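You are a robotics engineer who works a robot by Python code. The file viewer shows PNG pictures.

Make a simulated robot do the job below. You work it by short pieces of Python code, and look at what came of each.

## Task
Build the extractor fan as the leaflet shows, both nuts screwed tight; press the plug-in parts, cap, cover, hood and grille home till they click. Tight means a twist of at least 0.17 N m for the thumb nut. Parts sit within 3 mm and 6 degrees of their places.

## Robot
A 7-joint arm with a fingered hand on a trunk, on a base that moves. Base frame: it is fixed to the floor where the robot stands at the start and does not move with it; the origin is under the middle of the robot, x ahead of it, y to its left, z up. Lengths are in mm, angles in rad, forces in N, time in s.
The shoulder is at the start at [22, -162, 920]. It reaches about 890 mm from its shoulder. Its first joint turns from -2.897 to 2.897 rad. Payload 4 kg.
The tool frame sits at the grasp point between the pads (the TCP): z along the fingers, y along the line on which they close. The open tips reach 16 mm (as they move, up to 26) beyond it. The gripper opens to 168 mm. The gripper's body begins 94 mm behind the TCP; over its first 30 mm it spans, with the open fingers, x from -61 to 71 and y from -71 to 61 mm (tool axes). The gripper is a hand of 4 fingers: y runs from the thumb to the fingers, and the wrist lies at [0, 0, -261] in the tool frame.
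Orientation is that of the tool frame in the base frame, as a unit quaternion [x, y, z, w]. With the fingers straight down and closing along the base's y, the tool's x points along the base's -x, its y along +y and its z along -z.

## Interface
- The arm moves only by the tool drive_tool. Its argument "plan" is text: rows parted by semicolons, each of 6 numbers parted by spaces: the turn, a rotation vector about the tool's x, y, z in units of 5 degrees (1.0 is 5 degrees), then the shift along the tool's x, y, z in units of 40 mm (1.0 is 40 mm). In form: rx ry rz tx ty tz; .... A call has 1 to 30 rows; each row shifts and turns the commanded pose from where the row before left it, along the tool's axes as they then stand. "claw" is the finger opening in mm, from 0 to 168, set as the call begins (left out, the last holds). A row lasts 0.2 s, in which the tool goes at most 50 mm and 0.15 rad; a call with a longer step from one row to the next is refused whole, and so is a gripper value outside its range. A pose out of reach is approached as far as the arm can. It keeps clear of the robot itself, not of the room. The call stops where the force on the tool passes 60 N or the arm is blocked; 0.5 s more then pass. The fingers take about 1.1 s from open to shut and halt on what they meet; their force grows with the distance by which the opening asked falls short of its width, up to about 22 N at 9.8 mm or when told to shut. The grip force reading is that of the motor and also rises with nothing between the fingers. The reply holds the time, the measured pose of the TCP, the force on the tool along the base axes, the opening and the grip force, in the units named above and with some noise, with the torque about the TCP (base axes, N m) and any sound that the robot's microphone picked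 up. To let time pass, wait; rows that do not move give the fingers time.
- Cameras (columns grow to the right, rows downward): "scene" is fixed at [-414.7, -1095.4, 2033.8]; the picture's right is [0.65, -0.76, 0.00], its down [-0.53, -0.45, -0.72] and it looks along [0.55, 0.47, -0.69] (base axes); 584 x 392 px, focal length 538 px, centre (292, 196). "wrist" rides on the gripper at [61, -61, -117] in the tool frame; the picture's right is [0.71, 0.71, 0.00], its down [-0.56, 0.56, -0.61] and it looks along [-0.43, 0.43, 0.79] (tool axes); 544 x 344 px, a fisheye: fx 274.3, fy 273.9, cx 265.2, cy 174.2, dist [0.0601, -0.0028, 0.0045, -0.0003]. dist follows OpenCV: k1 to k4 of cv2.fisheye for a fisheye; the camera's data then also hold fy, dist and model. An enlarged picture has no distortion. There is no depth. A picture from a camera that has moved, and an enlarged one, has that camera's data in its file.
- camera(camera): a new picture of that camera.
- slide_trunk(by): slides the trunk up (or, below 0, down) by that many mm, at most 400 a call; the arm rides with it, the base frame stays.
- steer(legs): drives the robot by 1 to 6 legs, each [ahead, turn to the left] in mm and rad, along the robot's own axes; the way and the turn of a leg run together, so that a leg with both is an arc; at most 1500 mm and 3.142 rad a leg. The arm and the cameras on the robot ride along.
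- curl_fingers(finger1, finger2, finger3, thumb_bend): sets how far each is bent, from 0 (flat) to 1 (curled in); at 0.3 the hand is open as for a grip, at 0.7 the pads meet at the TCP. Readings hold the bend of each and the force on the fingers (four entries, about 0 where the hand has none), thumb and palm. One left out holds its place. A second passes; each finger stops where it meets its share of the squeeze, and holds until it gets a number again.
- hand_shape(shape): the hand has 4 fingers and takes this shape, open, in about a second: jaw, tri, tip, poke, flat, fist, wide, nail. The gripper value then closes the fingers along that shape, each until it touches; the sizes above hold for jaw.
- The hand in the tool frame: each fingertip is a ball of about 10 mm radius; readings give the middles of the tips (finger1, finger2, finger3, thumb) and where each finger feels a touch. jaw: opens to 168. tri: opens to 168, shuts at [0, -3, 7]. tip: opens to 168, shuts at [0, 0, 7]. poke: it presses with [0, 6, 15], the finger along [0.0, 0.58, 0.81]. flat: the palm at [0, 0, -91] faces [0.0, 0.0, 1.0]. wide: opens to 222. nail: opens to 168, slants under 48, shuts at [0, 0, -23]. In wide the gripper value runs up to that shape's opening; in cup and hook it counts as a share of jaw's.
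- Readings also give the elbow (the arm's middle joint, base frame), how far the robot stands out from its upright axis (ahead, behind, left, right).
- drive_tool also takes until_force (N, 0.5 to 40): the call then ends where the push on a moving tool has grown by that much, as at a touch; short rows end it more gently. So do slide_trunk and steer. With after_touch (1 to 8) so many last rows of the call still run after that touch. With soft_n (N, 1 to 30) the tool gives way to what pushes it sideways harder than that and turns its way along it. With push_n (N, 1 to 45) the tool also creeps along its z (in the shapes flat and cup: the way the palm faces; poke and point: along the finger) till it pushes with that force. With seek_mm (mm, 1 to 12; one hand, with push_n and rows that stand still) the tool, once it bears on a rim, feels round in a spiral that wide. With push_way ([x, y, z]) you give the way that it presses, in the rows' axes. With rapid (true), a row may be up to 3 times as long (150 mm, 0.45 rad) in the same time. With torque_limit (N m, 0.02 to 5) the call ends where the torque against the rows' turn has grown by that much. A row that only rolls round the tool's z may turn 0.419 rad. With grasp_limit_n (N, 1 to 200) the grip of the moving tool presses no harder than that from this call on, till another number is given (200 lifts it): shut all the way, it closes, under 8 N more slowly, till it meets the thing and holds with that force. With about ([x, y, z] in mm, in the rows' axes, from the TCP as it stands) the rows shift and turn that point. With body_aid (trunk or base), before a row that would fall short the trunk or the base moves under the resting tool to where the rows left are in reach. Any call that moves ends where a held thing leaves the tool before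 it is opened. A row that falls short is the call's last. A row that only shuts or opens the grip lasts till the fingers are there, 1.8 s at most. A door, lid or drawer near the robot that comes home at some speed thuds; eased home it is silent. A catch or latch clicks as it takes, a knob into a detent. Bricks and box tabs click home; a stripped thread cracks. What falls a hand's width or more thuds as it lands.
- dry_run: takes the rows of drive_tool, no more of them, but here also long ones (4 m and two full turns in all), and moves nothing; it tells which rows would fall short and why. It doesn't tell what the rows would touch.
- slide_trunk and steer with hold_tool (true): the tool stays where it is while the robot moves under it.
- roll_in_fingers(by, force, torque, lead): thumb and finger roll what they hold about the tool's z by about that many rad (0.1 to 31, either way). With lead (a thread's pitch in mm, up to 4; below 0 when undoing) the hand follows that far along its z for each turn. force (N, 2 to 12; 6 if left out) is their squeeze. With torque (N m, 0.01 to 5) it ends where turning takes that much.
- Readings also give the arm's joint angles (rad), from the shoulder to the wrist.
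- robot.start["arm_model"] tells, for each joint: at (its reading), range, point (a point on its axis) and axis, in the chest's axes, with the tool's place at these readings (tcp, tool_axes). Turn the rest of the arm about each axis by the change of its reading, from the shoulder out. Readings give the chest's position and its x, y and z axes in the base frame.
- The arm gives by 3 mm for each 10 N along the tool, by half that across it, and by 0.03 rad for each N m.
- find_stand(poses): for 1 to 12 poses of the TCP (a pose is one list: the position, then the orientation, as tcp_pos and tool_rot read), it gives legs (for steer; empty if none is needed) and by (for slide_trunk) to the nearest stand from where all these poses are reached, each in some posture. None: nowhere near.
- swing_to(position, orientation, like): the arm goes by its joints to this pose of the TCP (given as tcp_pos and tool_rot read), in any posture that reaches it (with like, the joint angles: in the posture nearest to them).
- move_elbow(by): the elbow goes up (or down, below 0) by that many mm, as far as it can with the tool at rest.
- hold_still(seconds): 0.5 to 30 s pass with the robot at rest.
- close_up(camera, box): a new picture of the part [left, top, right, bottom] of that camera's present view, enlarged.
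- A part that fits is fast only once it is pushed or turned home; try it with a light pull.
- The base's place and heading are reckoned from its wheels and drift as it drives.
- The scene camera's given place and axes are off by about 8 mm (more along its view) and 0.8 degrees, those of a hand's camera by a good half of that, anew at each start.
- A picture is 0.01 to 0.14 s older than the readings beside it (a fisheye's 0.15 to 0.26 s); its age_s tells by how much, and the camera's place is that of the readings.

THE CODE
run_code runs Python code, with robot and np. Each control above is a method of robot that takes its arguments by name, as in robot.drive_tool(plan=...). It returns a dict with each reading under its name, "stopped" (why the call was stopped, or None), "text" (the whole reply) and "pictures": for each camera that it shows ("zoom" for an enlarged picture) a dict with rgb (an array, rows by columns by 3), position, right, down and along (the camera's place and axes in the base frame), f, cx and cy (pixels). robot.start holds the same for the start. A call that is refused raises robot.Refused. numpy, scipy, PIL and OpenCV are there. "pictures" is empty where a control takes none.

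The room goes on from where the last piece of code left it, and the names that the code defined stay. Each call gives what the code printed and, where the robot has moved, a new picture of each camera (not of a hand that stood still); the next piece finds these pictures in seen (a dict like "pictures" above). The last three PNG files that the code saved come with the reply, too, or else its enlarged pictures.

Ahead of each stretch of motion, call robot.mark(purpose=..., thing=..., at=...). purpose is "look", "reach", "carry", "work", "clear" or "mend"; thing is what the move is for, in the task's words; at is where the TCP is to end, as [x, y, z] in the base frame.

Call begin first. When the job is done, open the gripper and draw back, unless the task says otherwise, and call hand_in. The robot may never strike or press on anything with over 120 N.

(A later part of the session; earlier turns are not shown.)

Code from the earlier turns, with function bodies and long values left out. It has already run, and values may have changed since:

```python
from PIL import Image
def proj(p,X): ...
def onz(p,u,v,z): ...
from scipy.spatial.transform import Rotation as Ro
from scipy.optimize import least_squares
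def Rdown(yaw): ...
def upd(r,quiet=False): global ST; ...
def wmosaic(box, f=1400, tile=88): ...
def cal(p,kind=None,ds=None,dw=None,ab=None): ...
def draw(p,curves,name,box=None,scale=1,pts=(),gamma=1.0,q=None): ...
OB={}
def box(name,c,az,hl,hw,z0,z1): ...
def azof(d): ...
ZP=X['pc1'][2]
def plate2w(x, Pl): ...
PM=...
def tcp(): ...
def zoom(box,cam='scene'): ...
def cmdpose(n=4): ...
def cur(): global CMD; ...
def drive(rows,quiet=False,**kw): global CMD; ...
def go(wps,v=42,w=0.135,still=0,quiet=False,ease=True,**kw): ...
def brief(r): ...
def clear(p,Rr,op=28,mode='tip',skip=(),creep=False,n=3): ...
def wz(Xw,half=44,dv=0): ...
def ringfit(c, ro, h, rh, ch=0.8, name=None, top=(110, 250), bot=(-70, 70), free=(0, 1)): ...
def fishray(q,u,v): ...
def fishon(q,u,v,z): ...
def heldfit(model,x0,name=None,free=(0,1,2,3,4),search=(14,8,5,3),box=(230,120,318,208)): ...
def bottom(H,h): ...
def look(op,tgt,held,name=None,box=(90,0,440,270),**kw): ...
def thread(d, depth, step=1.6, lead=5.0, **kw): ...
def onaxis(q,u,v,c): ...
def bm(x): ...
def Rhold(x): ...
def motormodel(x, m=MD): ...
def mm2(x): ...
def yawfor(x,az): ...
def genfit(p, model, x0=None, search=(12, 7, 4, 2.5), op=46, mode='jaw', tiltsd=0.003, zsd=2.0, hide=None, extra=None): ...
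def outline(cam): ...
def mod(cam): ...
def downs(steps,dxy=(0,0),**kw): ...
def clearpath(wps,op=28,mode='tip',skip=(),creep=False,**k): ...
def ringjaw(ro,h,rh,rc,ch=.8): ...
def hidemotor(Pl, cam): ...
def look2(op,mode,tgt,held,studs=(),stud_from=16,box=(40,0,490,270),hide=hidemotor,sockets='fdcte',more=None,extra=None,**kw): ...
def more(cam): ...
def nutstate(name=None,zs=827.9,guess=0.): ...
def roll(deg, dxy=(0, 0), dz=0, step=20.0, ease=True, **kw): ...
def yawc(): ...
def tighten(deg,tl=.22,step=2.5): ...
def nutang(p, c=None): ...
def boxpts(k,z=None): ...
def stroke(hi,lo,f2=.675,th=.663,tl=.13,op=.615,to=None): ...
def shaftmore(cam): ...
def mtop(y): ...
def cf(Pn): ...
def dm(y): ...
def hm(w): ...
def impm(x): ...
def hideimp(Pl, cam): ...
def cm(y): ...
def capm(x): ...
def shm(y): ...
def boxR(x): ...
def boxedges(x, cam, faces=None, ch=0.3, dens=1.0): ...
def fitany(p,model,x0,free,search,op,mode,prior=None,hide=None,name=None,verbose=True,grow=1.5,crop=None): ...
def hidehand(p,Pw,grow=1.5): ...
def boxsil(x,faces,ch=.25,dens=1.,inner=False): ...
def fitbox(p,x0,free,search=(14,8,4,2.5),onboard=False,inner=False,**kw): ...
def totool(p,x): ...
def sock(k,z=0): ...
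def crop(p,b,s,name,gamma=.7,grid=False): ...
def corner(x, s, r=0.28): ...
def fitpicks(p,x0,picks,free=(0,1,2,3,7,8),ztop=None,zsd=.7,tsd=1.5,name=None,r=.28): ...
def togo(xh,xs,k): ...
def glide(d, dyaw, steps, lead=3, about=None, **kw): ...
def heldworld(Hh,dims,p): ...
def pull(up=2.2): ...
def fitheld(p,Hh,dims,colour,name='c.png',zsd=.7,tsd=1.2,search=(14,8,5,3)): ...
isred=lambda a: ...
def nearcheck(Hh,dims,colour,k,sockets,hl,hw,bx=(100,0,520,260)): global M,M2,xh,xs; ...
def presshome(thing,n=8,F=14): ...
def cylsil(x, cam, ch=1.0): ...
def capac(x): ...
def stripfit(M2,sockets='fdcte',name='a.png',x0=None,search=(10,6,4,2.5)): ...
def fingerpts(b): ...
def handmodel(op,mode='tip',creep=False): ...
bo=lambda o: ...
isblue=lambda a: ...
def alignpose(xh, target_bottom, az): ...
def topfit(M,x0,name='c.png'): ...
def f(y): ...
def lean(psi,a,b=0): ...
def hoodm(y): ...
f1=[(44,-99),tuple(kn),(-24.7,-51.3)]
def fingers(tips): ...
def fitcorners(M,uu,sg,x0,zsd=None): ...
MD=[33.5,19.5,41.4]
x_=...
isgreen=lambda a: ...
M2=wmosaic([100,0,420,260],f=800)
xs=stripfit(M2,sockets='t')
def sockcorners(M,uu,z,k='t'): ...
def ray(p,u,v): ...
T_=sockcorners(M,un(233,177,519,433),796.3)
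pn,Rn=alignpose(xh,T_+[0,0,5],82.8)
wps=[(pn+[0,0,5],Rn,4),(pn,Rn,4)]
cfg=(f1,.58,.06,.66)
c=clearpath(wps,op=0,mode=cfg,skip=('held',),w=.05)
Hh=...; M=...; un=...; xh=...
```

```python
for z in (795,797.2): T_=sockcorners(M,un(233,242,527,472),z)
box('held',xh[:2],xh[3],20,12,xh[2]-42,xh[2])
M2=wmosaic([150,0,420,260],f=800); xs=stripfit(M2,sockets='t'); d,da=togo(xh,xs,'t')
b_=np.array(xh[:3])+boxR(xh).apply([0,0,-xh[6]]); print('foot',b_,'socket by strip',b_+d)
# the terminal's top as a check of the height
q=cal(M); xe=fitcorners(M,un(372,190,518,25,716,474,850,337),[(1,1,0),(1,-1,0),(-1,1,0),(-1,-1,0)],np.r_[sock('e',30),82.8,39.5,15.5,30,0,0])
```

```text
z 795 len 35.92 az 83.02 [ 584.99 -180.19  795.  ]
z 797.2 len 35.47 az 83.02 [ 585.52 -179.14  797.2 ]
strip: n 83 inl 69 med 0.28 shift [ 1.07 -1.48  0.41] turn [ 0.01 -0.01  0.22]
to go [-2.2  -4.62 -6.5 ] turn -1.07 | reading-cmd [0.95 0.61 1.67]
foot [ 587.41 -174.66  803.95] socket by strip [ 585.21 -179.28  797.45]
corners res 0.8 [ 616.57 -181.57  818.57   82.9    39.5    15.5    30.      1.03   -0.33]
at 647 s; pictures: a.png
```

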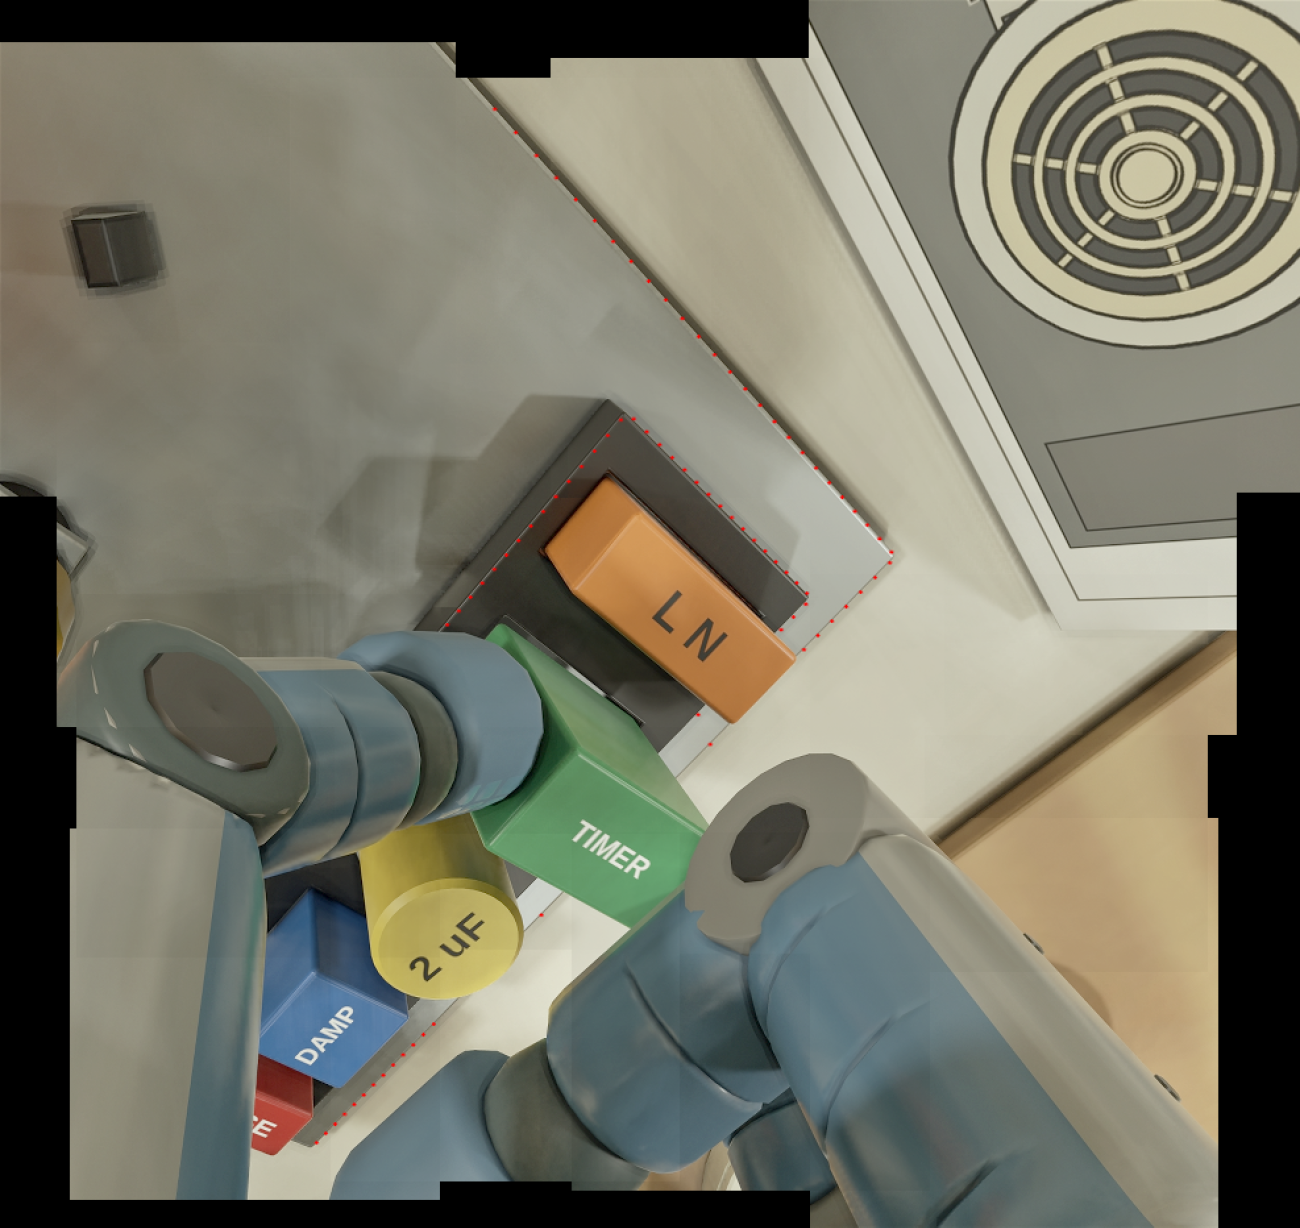

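```python
xm=xh.copy(); xm[7]*=.5; xm[:3]=b_-boxR(xm).apply([0,0,-xm[6]])
pn,Rn=alignpose(xm,np.array([585.6,-179.0,797.3+3.6]),82.8); print(pn,cur()[0],clear(pn-[0,0,16],Rn,0,cfg,('held',),False,4))
r=go([(pn,Rn,3.5)],w=.04,still=1); print(r['fingertips'])
M=wmosaic([205,90,335,215],f=1400); xh,Hh=fitheld(M,Hh,MD,isgreen,zsd=1,tsd=2,search=(10,6,3),name=None); print(xh); un=crop(M,(120,0,650,620),1.6,'c.png')
box('held',xh[:2],xh[3],20,12,xh[2]-42,xh[2])
M2=wmosaic([150,0,420,260],f=800); xs=stripfit(M2,sockets='t',name=None); d,da=togo(xh,xs,'t')
```

```text
[ 583.29 -173.63  842.36] [ 584.75 -171.31  845.63] [(5.9, 'in_f'), (8.0, 'strip'), (10.7, 'in_e'), (14.8, 'imp')]
t 648.0 tcp [583.0, -175.5, 842.9] yaw -190.4 tilt [ 9.79 -9.84] F [0.0, 0.0, -0.7] T [0.03, 0.01, 0.02] op 51.1 ff [0.0, 3.0, 0.0, 0.0, 3.0]  {'touch': [None, [0.4, 22.6, 12.4], None, [0.1, -10.8, 8.7]]}
[[-24.7, 0.0, -51.3], [-0.9, 30.1, 14.5], [-122.8, 0.2, -13.2], [0.3, -19.2, 5.6]]
held n 111 inl 92 med 0.39 {'top': array([2.07, 7.15, 3.42]), 'bot': array([-6.17, -0.68, 43.23]), 'turn': np.float64(-91.09), 'tilt': array([-11.4 , -10.83])}
[ 584.31 -183.35  841.     82.89   33.5    19.5    41.4     2.79   -0.3 ]
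strip: n 70 inl 62 med 0.23 shift [ 0.93 -2.22 -0.19] turn [ 0.01 -0.01  0.19]
to go [ 0.52  1.32 -2.79] turn -0.29 | reading-cmd [-0.29 -1.87  0.54]
at 648 s; pictures: scene, wrist, c.png
```

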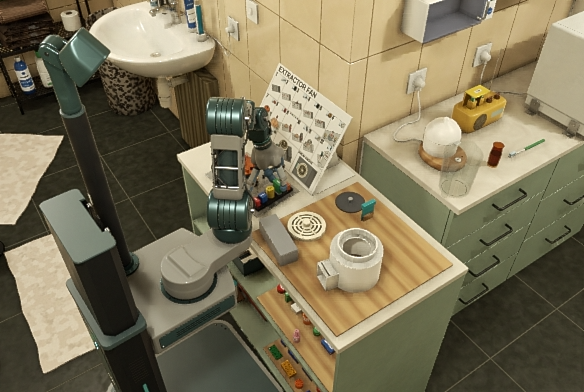

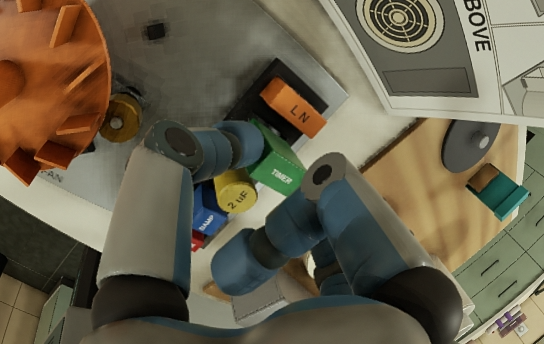

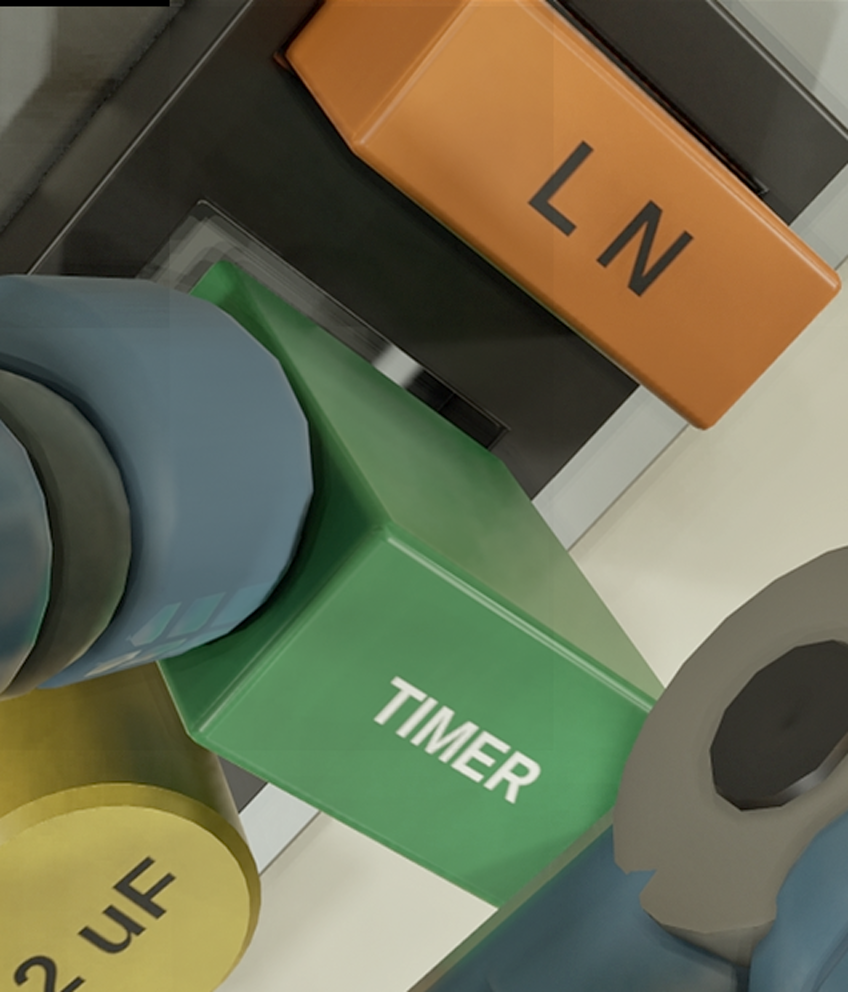

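```python
print(sockcorners(M,un(202,200,509,429),796.9))
z0=tcp()[2]; r=glide([0.4,0.8],0,[0.4,0.7,1.0,1.5,1.5,1.5,1.5,1.5,1.5],lead=2,until_force=2.5); print(z0-tcp()[2],r['fingertips'])
M=wmosaic([205,90,335,215],f=1400); un=crop(M,(120,0,650,620),1.6,'c.png')
```

```text
z 796.9 len 35.32 az 83.22 [ 585.63 -180.18  796.9 ]
[ 585.63 -180.18  796.9 ]
t 650.4 tcp [583.3, -173.4, 835.4] yaw -190.4 tilt [ 9.78 -9.95] F [0.1, -1.0, 0.9] T [0.0, -0.02, 0.0] op 52.2 ff [0.1, 1.9, 0.0, 0.0, 1.1] STOP: stopped in row 9: the force on the tool changed by as much as was asked; the commanded pose now lies on the ro {'touch': [None, [0.3, 21.0, 12.2], None, [0.7, -13.4, 9.1]]}
7.5 [[-24.7, 0.0, -51.3], [0.3, 28.2, 14.1], [-122.8, 0.2, -13.2], [-0.3, -20.9, 6.8]]
at 650 s; pictures: scene, wrist, c.png
```

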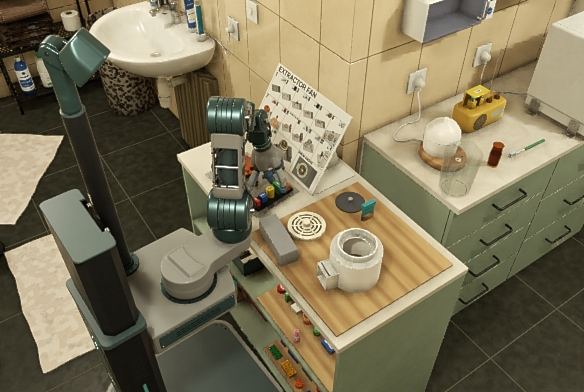

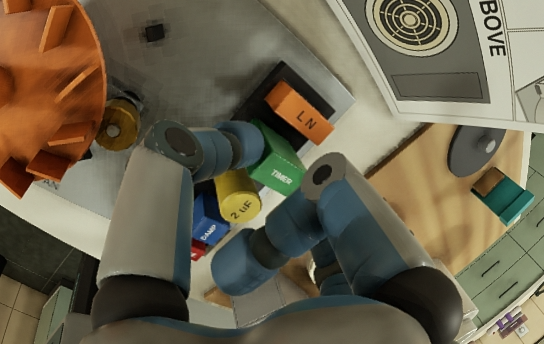

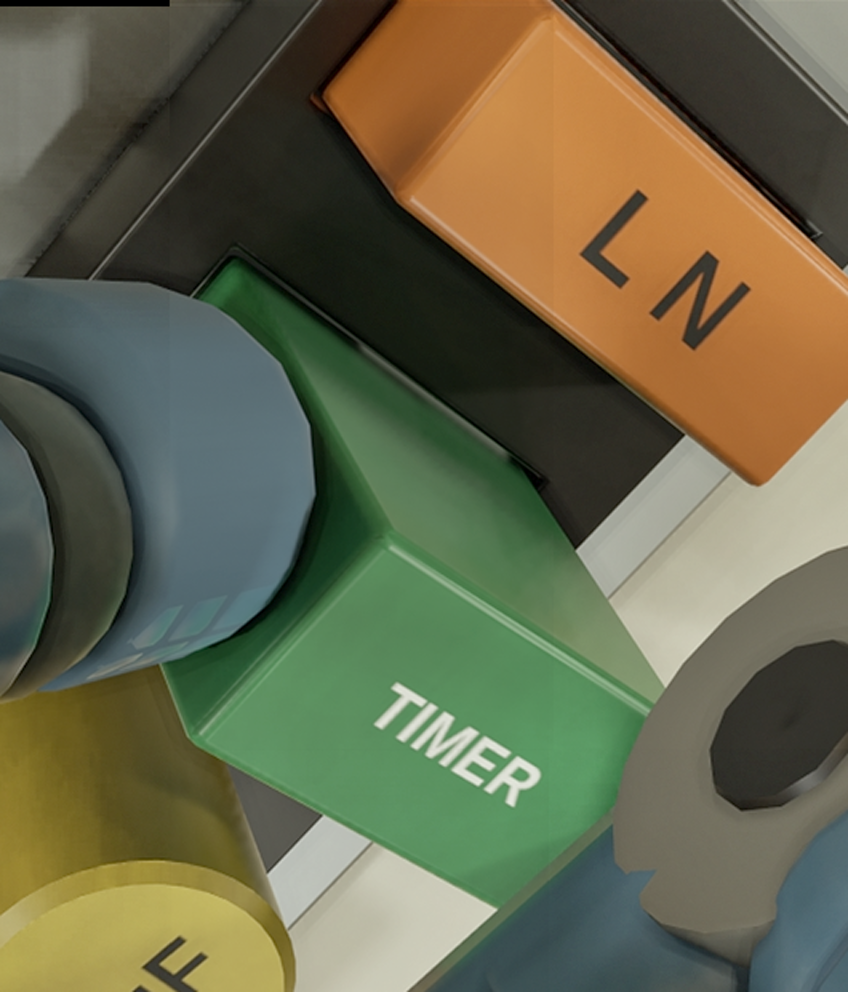

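```python
xh,Hn=fitheld(M,Hh,MD,isgreen,zsd=2,tsd=2,search=(10,6,3),name='c.png'); print(xh)
box('held',xh[:2],xh[3],20,12,xh[2]-42,xh[2])
M2=wmosaic([150,0,420,260],f=800); xs=stripfit(M2,sockets='t',name=None); d,da=togo(xh,xs,'t')
zr=plate2w(xs,np.array([[-140,PM['tv'],PM['h']]]))[0][2]; c_=sockcorners(M,un(236,246,547,482),zr); b_=np.array(xh[:3])+boxR(xh).apply([0,0,-xh[6]]); print(c_-b_)
Z=zoom([235,105,315,185],'wrist'); Image.fromarray((255*(Z['rgb']/255.)**.5).astype(np.uint8)).resize((1000,1000),Image.BICUBIC).save('a.png')
```

```text
held n 76 inl 63 med 0.32 {'top': array([1.43, 7.77, 3.91]), 'bot': array([-4.98, -0.86, 43.89]), 'turn': np.float64(-90.94), 'tilt': array([ -8.86, -11.95])}
[ 583.96 -181.86  833.     82.84   33.5    19.5    41.4     3.35   -3.  ]
strip: n 72 inl 56 med 0.39 shift [ 1.53 -1.38  0.98] turn [ 0.01 -0.03  0.13]
to go [-0.47  0.25  6.3 ] turn -0.30 | reading-cmd [-0.54  0.13  0.18]
z 798.0257977455748 len 35.38 az 82.52 [ 585.96 -178.88  798.03]
[-0.16  0.56  6.3 ]
at 650 s; pictures: scene, wrist, c.png, a.png
```

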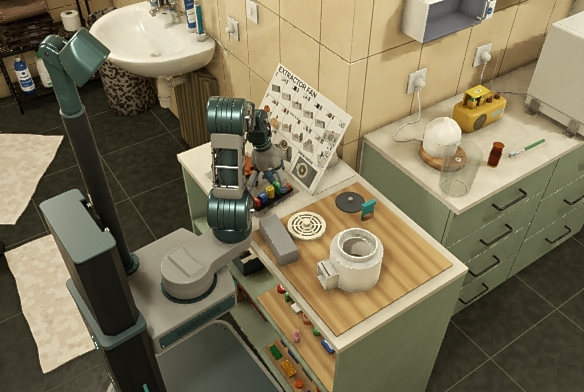

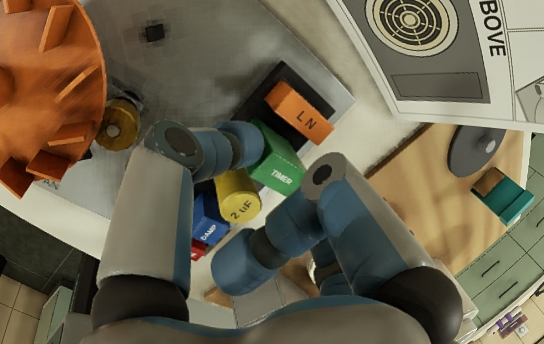

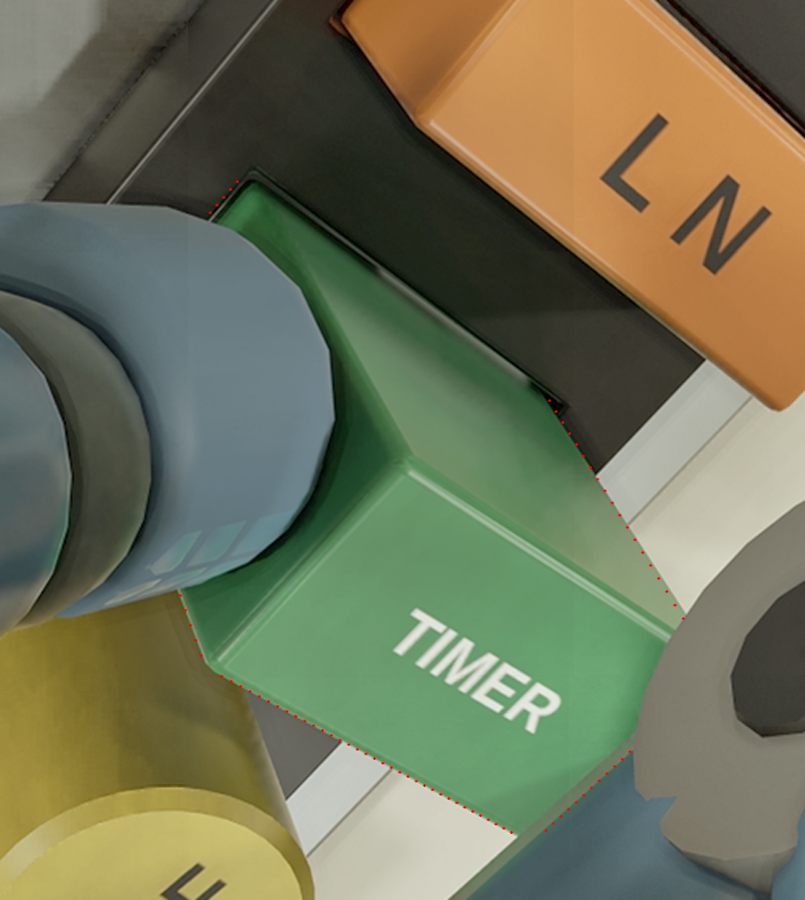

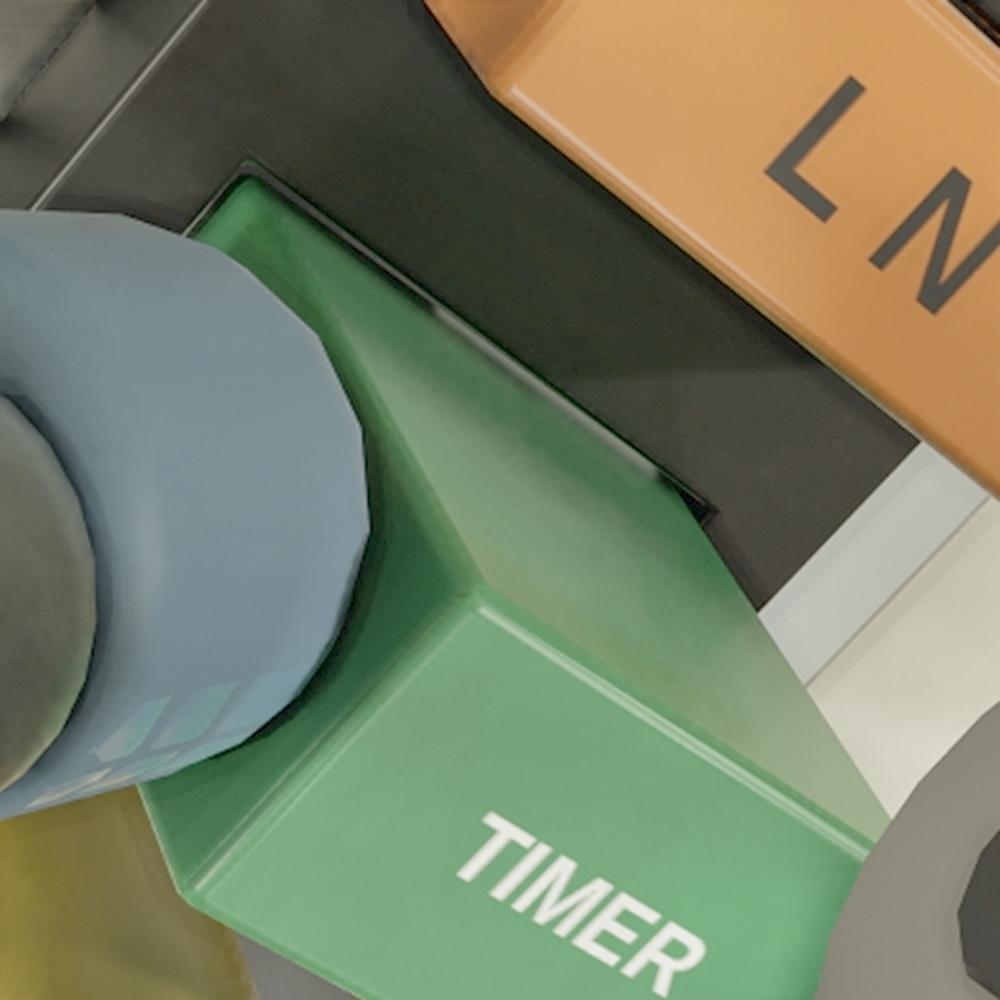

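```python
z0=tcp()[2]; r=glide([0.6,-0.2],0,[0.6,1.0,1.3,1.3,1.3,1.3],lead=2,until_force=3.5); print(z0-tcp()[2],r['fingertips'])
Z=zoom([235,105,315,185],'wrist'); Image.fromarray((255*(Z['rgb']/255.)**.5).astype(np.uint8)).resize((1000,1000),Image.BICUBIC).save('a.png')
```

```text
t 652.0 tcp [583.5, -174.7, 833.6] yaw -190.4 tilt [ 9.79 -9.84] F [0.0, -0.6, 1.3] T [0.03, 0.0, 0.03] op 50.3 ff [0.1, 3.3, 0.0, 0.0, 3.7] STOP: stopped in row 6: the force on the tool changed by as much as was asked; the commanded pose now lies on the ro {'touch': [None, [0.2, 23.6, 12.4], None, [-0.5, -10.2, 8.2]]}
1.7999999999999545 [[-24.7, 0.0, -51.3], [0.2, 31.6, 17.7], [-122.8, 0.2, -13.2], [-0.1, -18.2, 6.1]]
at 652 s; pictures: scene, wrist, a.png
```

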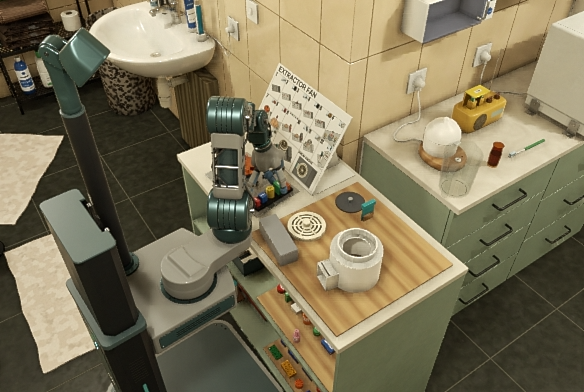

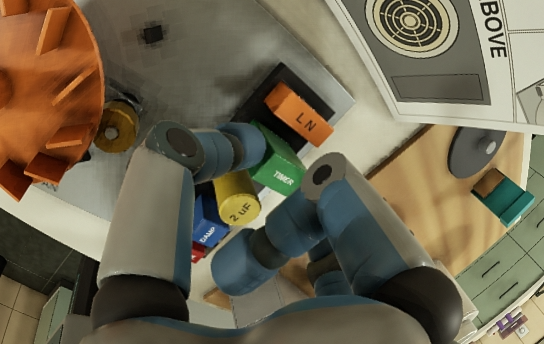

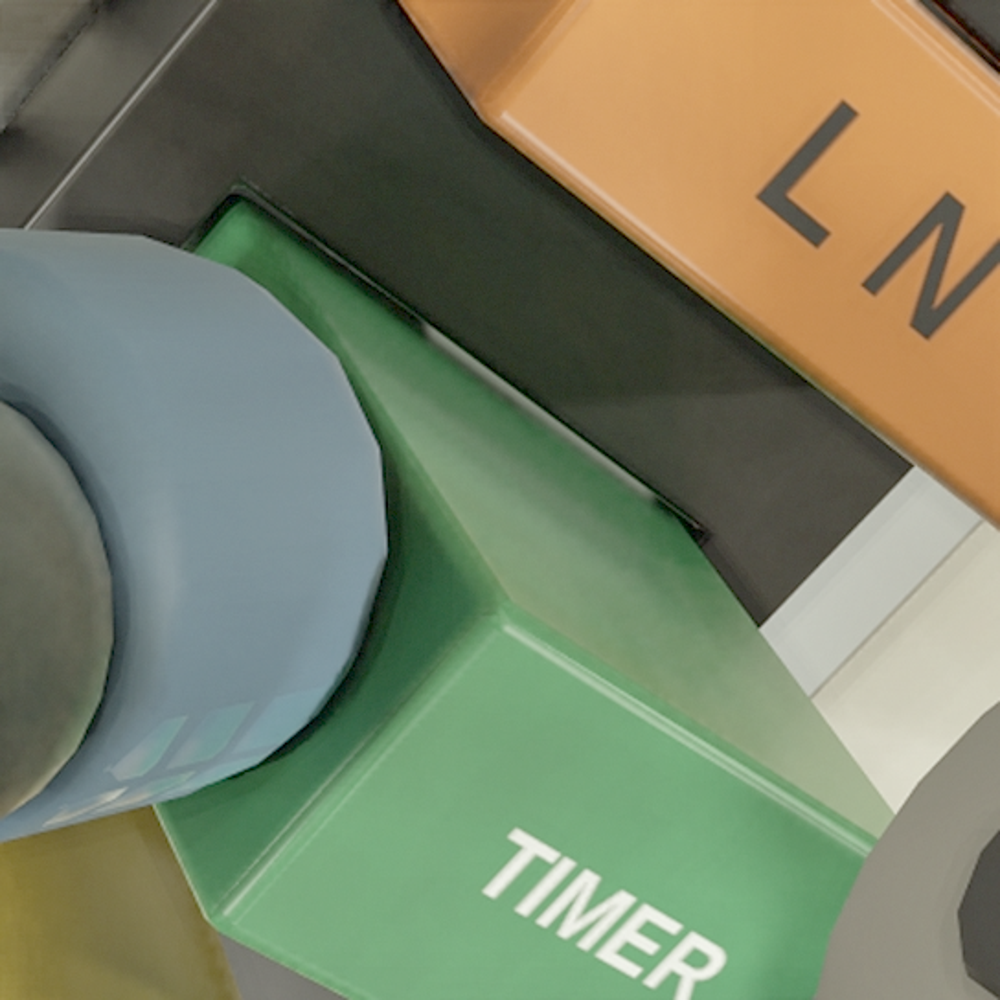

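```python
M=wmosaic([215,95,335,215],f=1800); print(M['rgb'].shape); un=crop(M,(60,40,720,800),1.5,'a.png',gamma=.55)
```

```text
(817, 819, 3)
at 652 s; pictures: a.png
```

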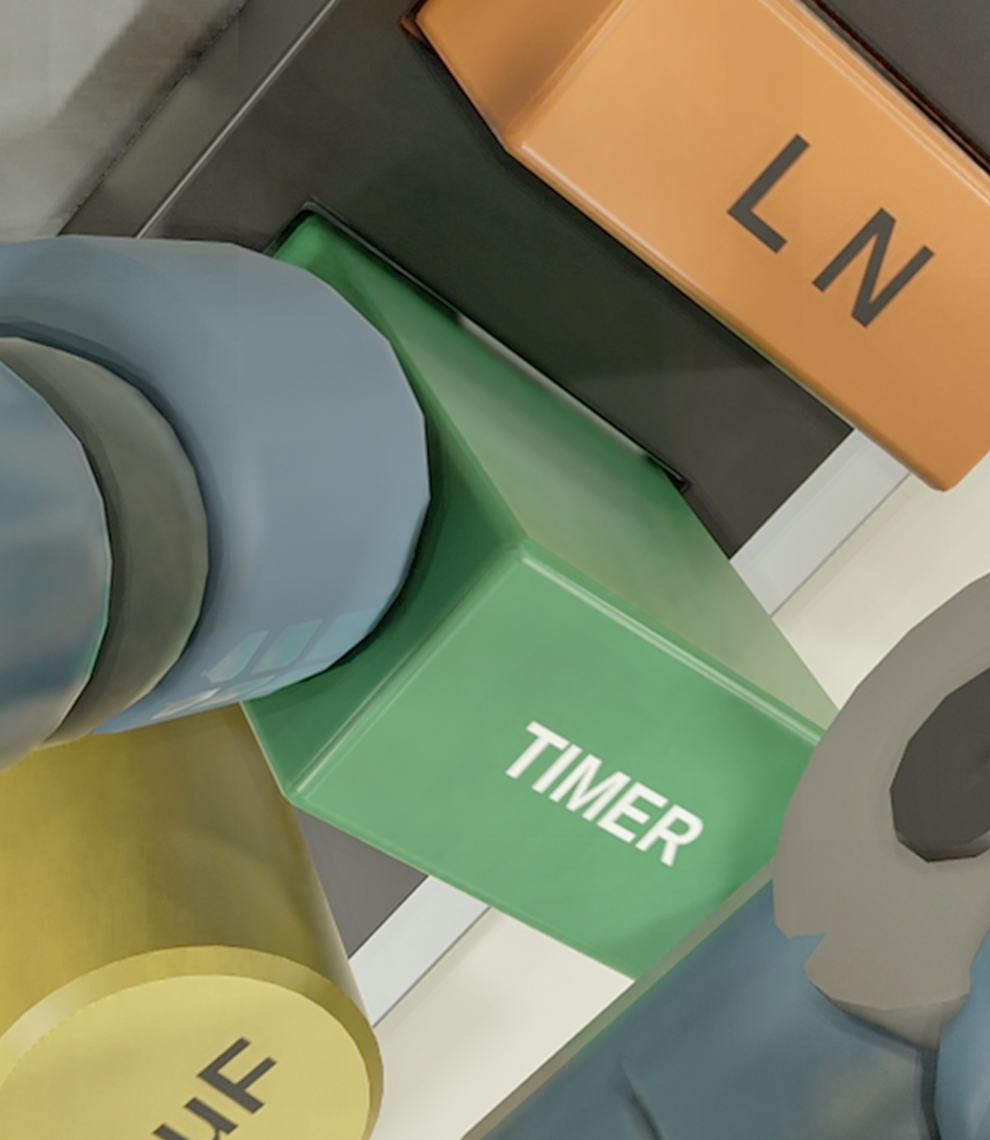

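```python
picks=[((1,1,0),(1,1,1),un(246,712,283,788)),((1,1,0),(-1,1,0),un(305,813,430,875,620,970)),((-1,-1,0),(-1,-1,1),un(700,520,740,575,830,700)),
       ((1,-1,1),(-1,-1,1),un(335,232,470,330,640,455)),((1,-1,1),(1,1,1),un(280,248,302,223))]
x0=np.r_[584,-182,833,82.8,34,20,42,4,0]
x_=fitcorners(M,un(521,545,286,797,312,214),[(1,-1,0),(1,1,0),(1,-1,1)],x0)
x_=fitpicks(M,x0,picks,tsd=8,name='c.png')
M2=wmosaic([150,0,420,260],f=800); xs=stripfit(M2,sockets='t',name=None)
zr=plate2w(xs,np.array([[-140,PM['tv'],PM['h']]]))[0][2]; c_=sockcorners(M,un(310,201,689,486),zr)
Rs=Ro.from_euler('z',82.8,degrees=True)
for s in [(1,1,1),(1,-1,1),(-1,-1,1),(-1,1,1)]: print(s,Rs.inv().apply(corner(x_,s,0)-c_))
print(totool(M,x_))
```

```text
corners res 0.0 [ 583.52 -185.43  830.7    81.59   34.     20.     42.      3.98    0.29]
picks res [ 1.8 -0.3 -1.1  0.2  0.8 -0.1  0.  -0.   0.7  0.  -3.7 -0.3] 
 [ 584.21 -184.89  831.23   83.9    34.     20.     42.      3.04    0.71]
strip: n 73 inl 55 med 0.30 shift [ 0.77 -1.66  1.17] turn [ 0.   -0.01  0.17]
z 798.213282815857 len 35.35 az 82.55 [ 585.32 -179.48  798.21]
(1, 1, 1) [13.42 11.53 -7.87]
(1, -1, 1) [13.81 -8.46 -8.23]
(-1, -1, 1) [-20.14  -9.1   -9.98]
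(-1, 1, 1) [-20.53  10.89  -9.62]
{'top': array([1.75, 9.46, 4.17]), 'bot': array([-7.36,  1.48, 44.39]), 'turn': np.float64(-92.04712501488015), 'tilt': array([-12.42, -10.89])}
at 652 s; pictures: c.png
```

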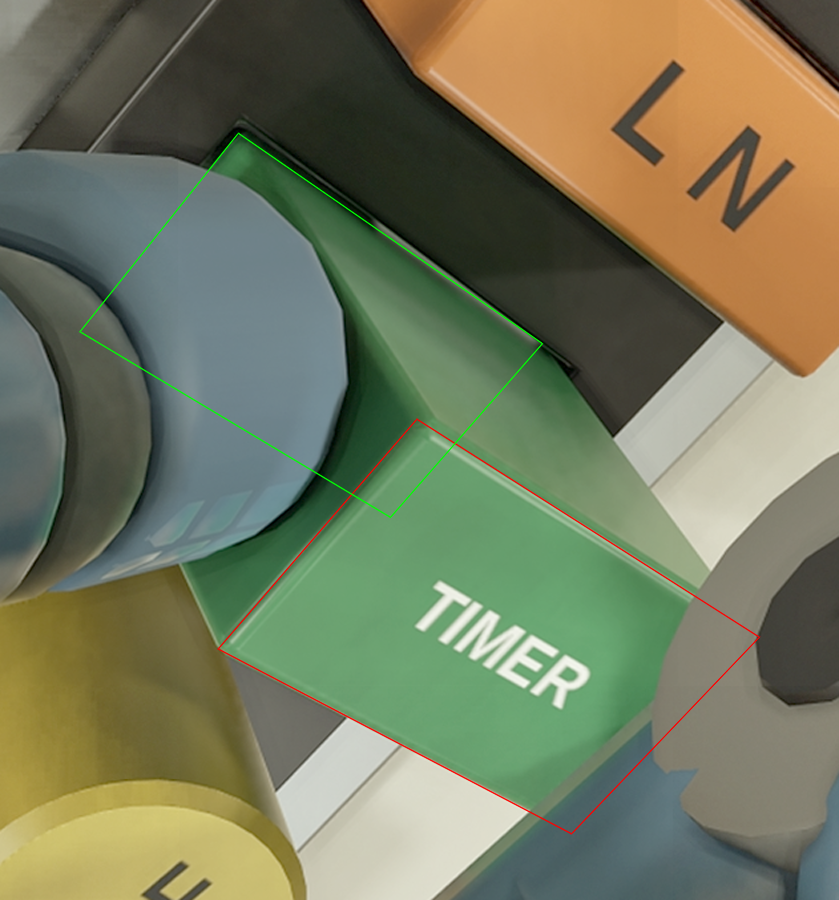

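```python
q=cal(M); fr=[0,1,2,3,7,8]
lines=[((1,1,0),(1,1,1),un(246,712,283,788)),((1,1,0),(-1,1,0),un(305,813,430,875,620,970)),((-1,-1,0),(-1,-1,1),un(700,520,740,575,830,700)),((1,-1,0),(-1,-1,0),un(560,566,690,650,815,730)),((1,-1,0),(1,1,0),un(480,580,400,668,320,757))]
def f(y):
    xx=x0.copy(); xx[fr]=y; e=[]
    for i,(a,b,U) in enumerate(lines):
        A,B=proj(q,np.array([corner(xx,a),corner(xx,b)])); t=(B-A)/np.linalg.norm(B-A); e+=list((U-A)@np.array([t[1],-t[0]])/(1 if i<3 else 3))
    up=boxR(xx).apply([0,0,1.]); pc=xx[:3]-up*(xx[2]-c_[2])/up[2]
    return np.r_[e,(pc-c_)[:2]/.4,(xx[3]-82.6)/1.]
so=least_squares(f,x0[fr]); x_=x0.copy(); x_[fr]=so.x; print(x_,so.fun.round(1)); print('depth',c_[2]-(x_[2]-42),totool(M,x_))
cs=[np.array([corner(x_,s) for s in l]) for l in ([(1,1,0),(1,-1,0),(-1,-1,0),(-1,1,0)],[(1,1,1),(1,-1,1),(-1,-1,1),(-1,1,1)])]; draw(M,cs,'c.png',(60,40,720,800),1.2,gamma=.6);
```

```text
[ 584.98 -183.81  832.7    82.68   34.     20.     42.      6.67   -0.78] [-0.8 -1.6 -1.7 -0.7  0.4 -0.4 -0.1  1.   0.2  0.1  0.1 -1.4 -1.3 -1.   0.3 -0.7  0.1]
depth 7.517297429582527 {'top': array([2.62, 8.48, 2.69]), 'bot': array([-5.78, -2.25, 42.42]), 'turn': np.float64(-90.09264072400856), 'tilt': array([-11.46, -14.64])}
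at 652 s; pictures: c.png
```

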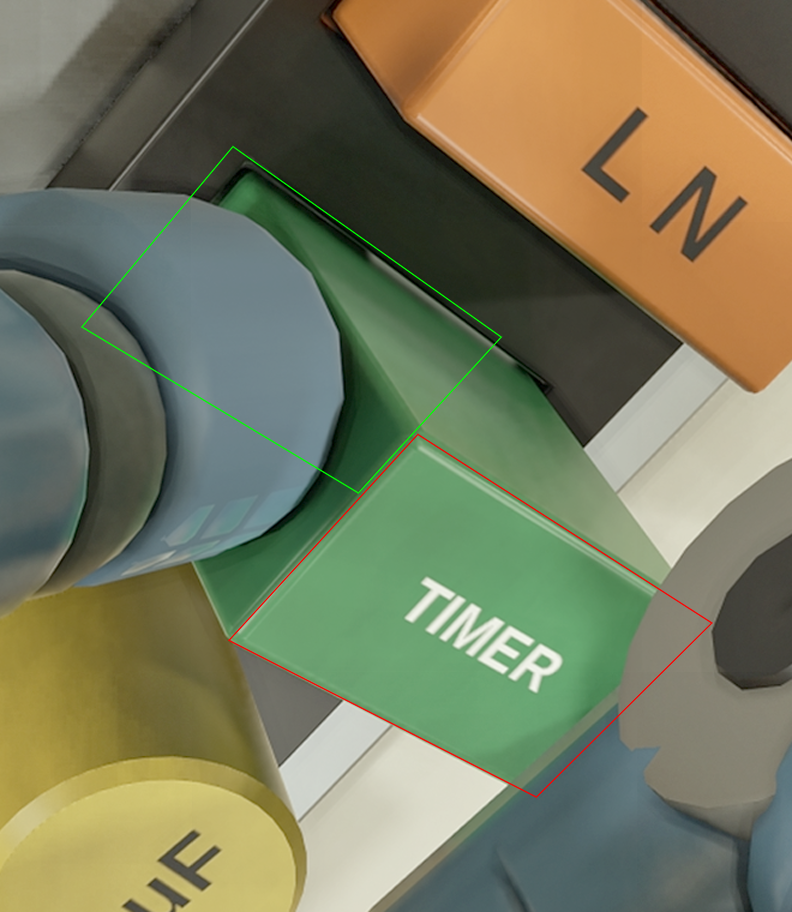

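```python
z0=tcp()[2]; r=glide([0.4,3.0],0,[0,0.3,0.6,1.2,1.3,1.3,1.3],lead=3,until_force=4); print(z0-tcp()[2],r['fingertips'])
M=wmosaic([215,95,335,215],f=1800); un=crop(M,(60,40,720,800),1.5,'a.png',gamma=.55)
```

```text
t 653.8 tcp [583.3, -170.4, 826.9] yaw -190.3 tilt [ 9.9  -9.95] F [-0.3, 0.1, 4.6] T [-0.02, 0.02, 0.0] op 49.5 ff [0.0, 3.5, 0.0, 0.0, 3.6]  {'touch': [None, [0.6, 23.5, 11.8], None, [0.3, -9.9, 7.4]]}
6.7000000000000455 [[-24.7, 0.0, -51.3], [0.2, 31.6, 17.7], [-122.8, 0.2, -13.2], [0.0, -17.2, 5.2]]
at 654 s; pictures: scene, wrist, a.png
```

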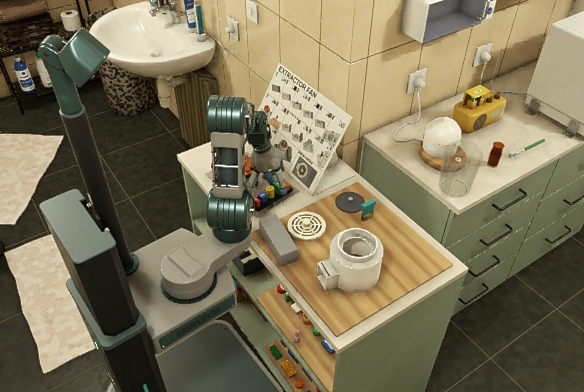

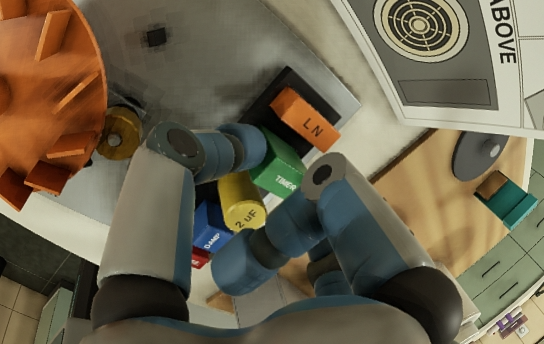

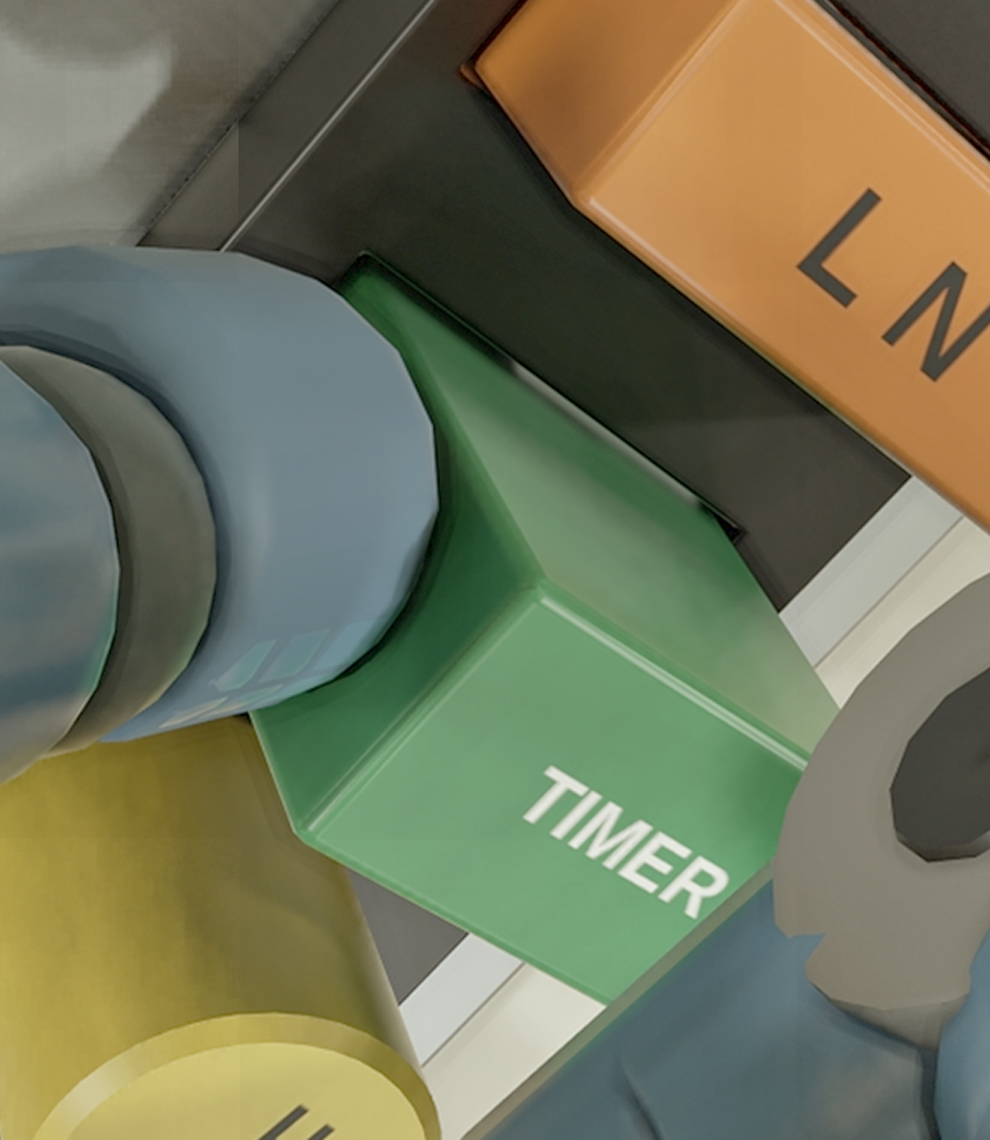

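```python
def insock(M,lines,cu,x0):
    global xs
    M2=wmosaic([150,0,420,260],f=800); xs=stripfit(M2,sockets='t',name=None)
    zr=plate2w(xs,np.array([[-140,PM['tv'],PM['h']]]))[0][2]; c_=sockcorners(M,cu,zr); q=cal(M); fr=[0,1,2,3,7,8]
    def f(y):
        xx=x0.copy(); xx[fr]=y; e=[]
        for i,(a,b,U) in enumerate(lines):
            A,B=proj(q,np.array([corner(xx,a),corner(xx,b)])); t=(B-A)/np.linalg.norm(B-A); e+=list((U-A)@np.array([t[1],-t[0]])/(1 if i<3 else 3))
        up=boxR(xx).apply([0,0,1.]); pc=xx[:3]-up*(xx[2]-c_[2])/up[2]
        return np.r_[e,(pc-c_)[:2]/.4,(xx[3]-82.6)/1.]
    so=least_squares(f,x0[fr]); x_=x0.copy(); x_[fr]=so.x; print(x_,so.fun.round(1)); print('depth',c_[2]-(x_[2]-42),totool(M,x_)); return x_
lines=[((1,1,0),(1,1,1),un(252,722,292,824)),((1,1,0),(-1,1,0),un(315,848,460,928,600,999)),((-1,-1,0),(-1,-1,1),un(745,563,782,616,832,698)),((1,-1,0),(-1,-1,0),un(580,607,690,680,800,751)),((1,-1,0),(1,1,0),un(500,618,415,708,330,798))]
x_=insock(M,lines,un(365,252,745,533),x0)
```

```text
strip: n 69 inl 55 med 0.38 shift [ 0.92 -0.65 -0.88] turn [ 0.02 -0.02  0.24]
z 796.159721694182 len 35.40 az 82.97 [ 585.32 -178.22  796.16]
[ 584.44 -179.77  830.09   83.05   34.     20.     42.      2.65   -1.52] [ 0.2 -0.8 -0.1 -1.5  0.8 -0.  -1.1  1.3  0.5  0.3  0.5 -0.3 -0.4 -0.5  0.   0.1  0.5]
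depth 8.073270051054124 {'top': array([ 3.12,  9.37, -1.27]), 'bot': array([-4.44,  1.29, 39.25]), 'turn': np.float64(-91.14413307234264), 'tilt': array([-10.31, -11.02])}
at 654 s; pictures: 2118_zoom.png, 2119_zoom.png, 2120_zoom.png
```

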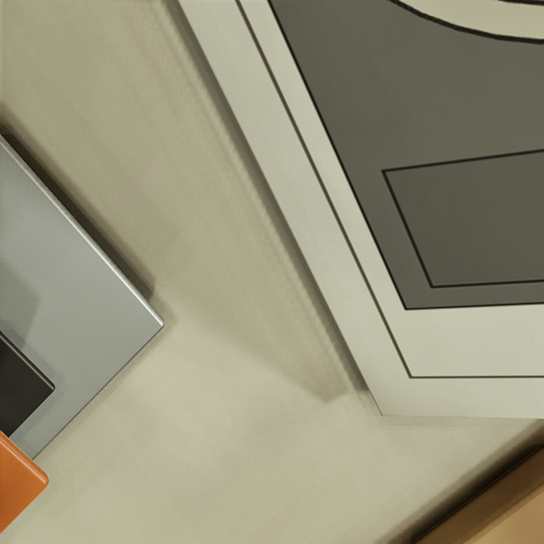

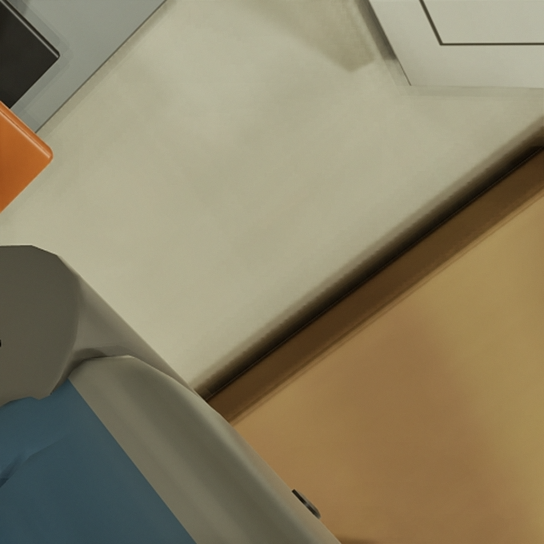

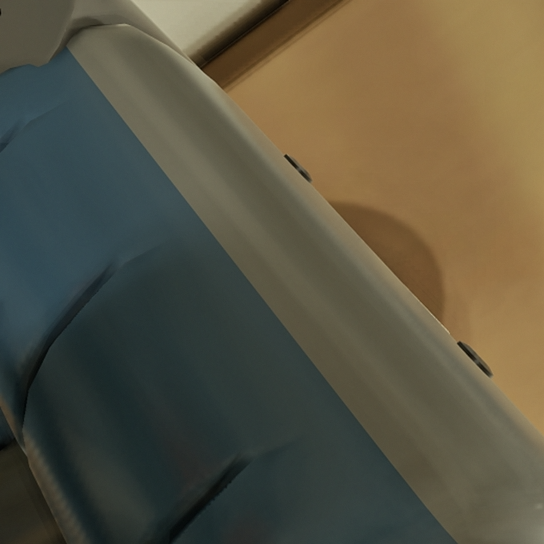

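```python
robot.mark(purpose='work',thing='timer (plug-in part)',at=[585.2,-179.2,845.5])
r=drive([np.r_[0,0,0,cur()[1].inv().apply([0,0,1.5])/40]],quiet=True)
r=upd(robot.curl_fingers(finger2=0.575,thumb_bend=0.585)); print(r['bend'],r['fingertips'])
M=wmosaic([215,95,335,215],f=1800); un=crop(M,(60,40,720,800),1.2,'a.png',gamma=.55)
p0,R0=cur(); Ru=Rdown(-187.3)
wps=[(p0+[0.3,-3,14],lean(-189,8,-5),6),([585,-179,856],Ru,8)]
OB.pop('held',None); box('in_t',[585.2,-179],82.8,17,10,ZP,ZP+45)
print(lean(-189,8,-5).apply([0,0,1.]),R0.apply([0,0,1.]))
c=clearpath(wps,op=0,mode=(f1,.58,.06,.58),w=.07)
```

```text
t 655.4 tcp [585.6, -171.1, 826.6] yaw -190.4 tilt [ 9.79 -9.84] F [0.3, -0.5, -0.2] T [-0.01, 0.0, 0.02] op 57.3 ff [0.0, 0.0, 0.1, 0.0, 0.1]  {'mean force': [-0.03, -0.11, 0.54]}
[1.0, 0.51, 0.0, 0.58] [[-24.7, 0.0, -51.3], [-0.1, 46.3, 16.3], [-128.8, 1.1, -18.2], [0.2, -35.1, 6.5]]
[ 0.12 -0.11 -0.99] [ 0.17 -0.18 -0.97]
[(-1.0, 'in_t', array([ 585., -171.,  829.])), (3.6, 'imp', array([ 585., -171.,  829.])), (6.6, 'in_f', array([ 585., -171.,  829.]))]
at 655 s; pictures: scene, wrist, a.png
```

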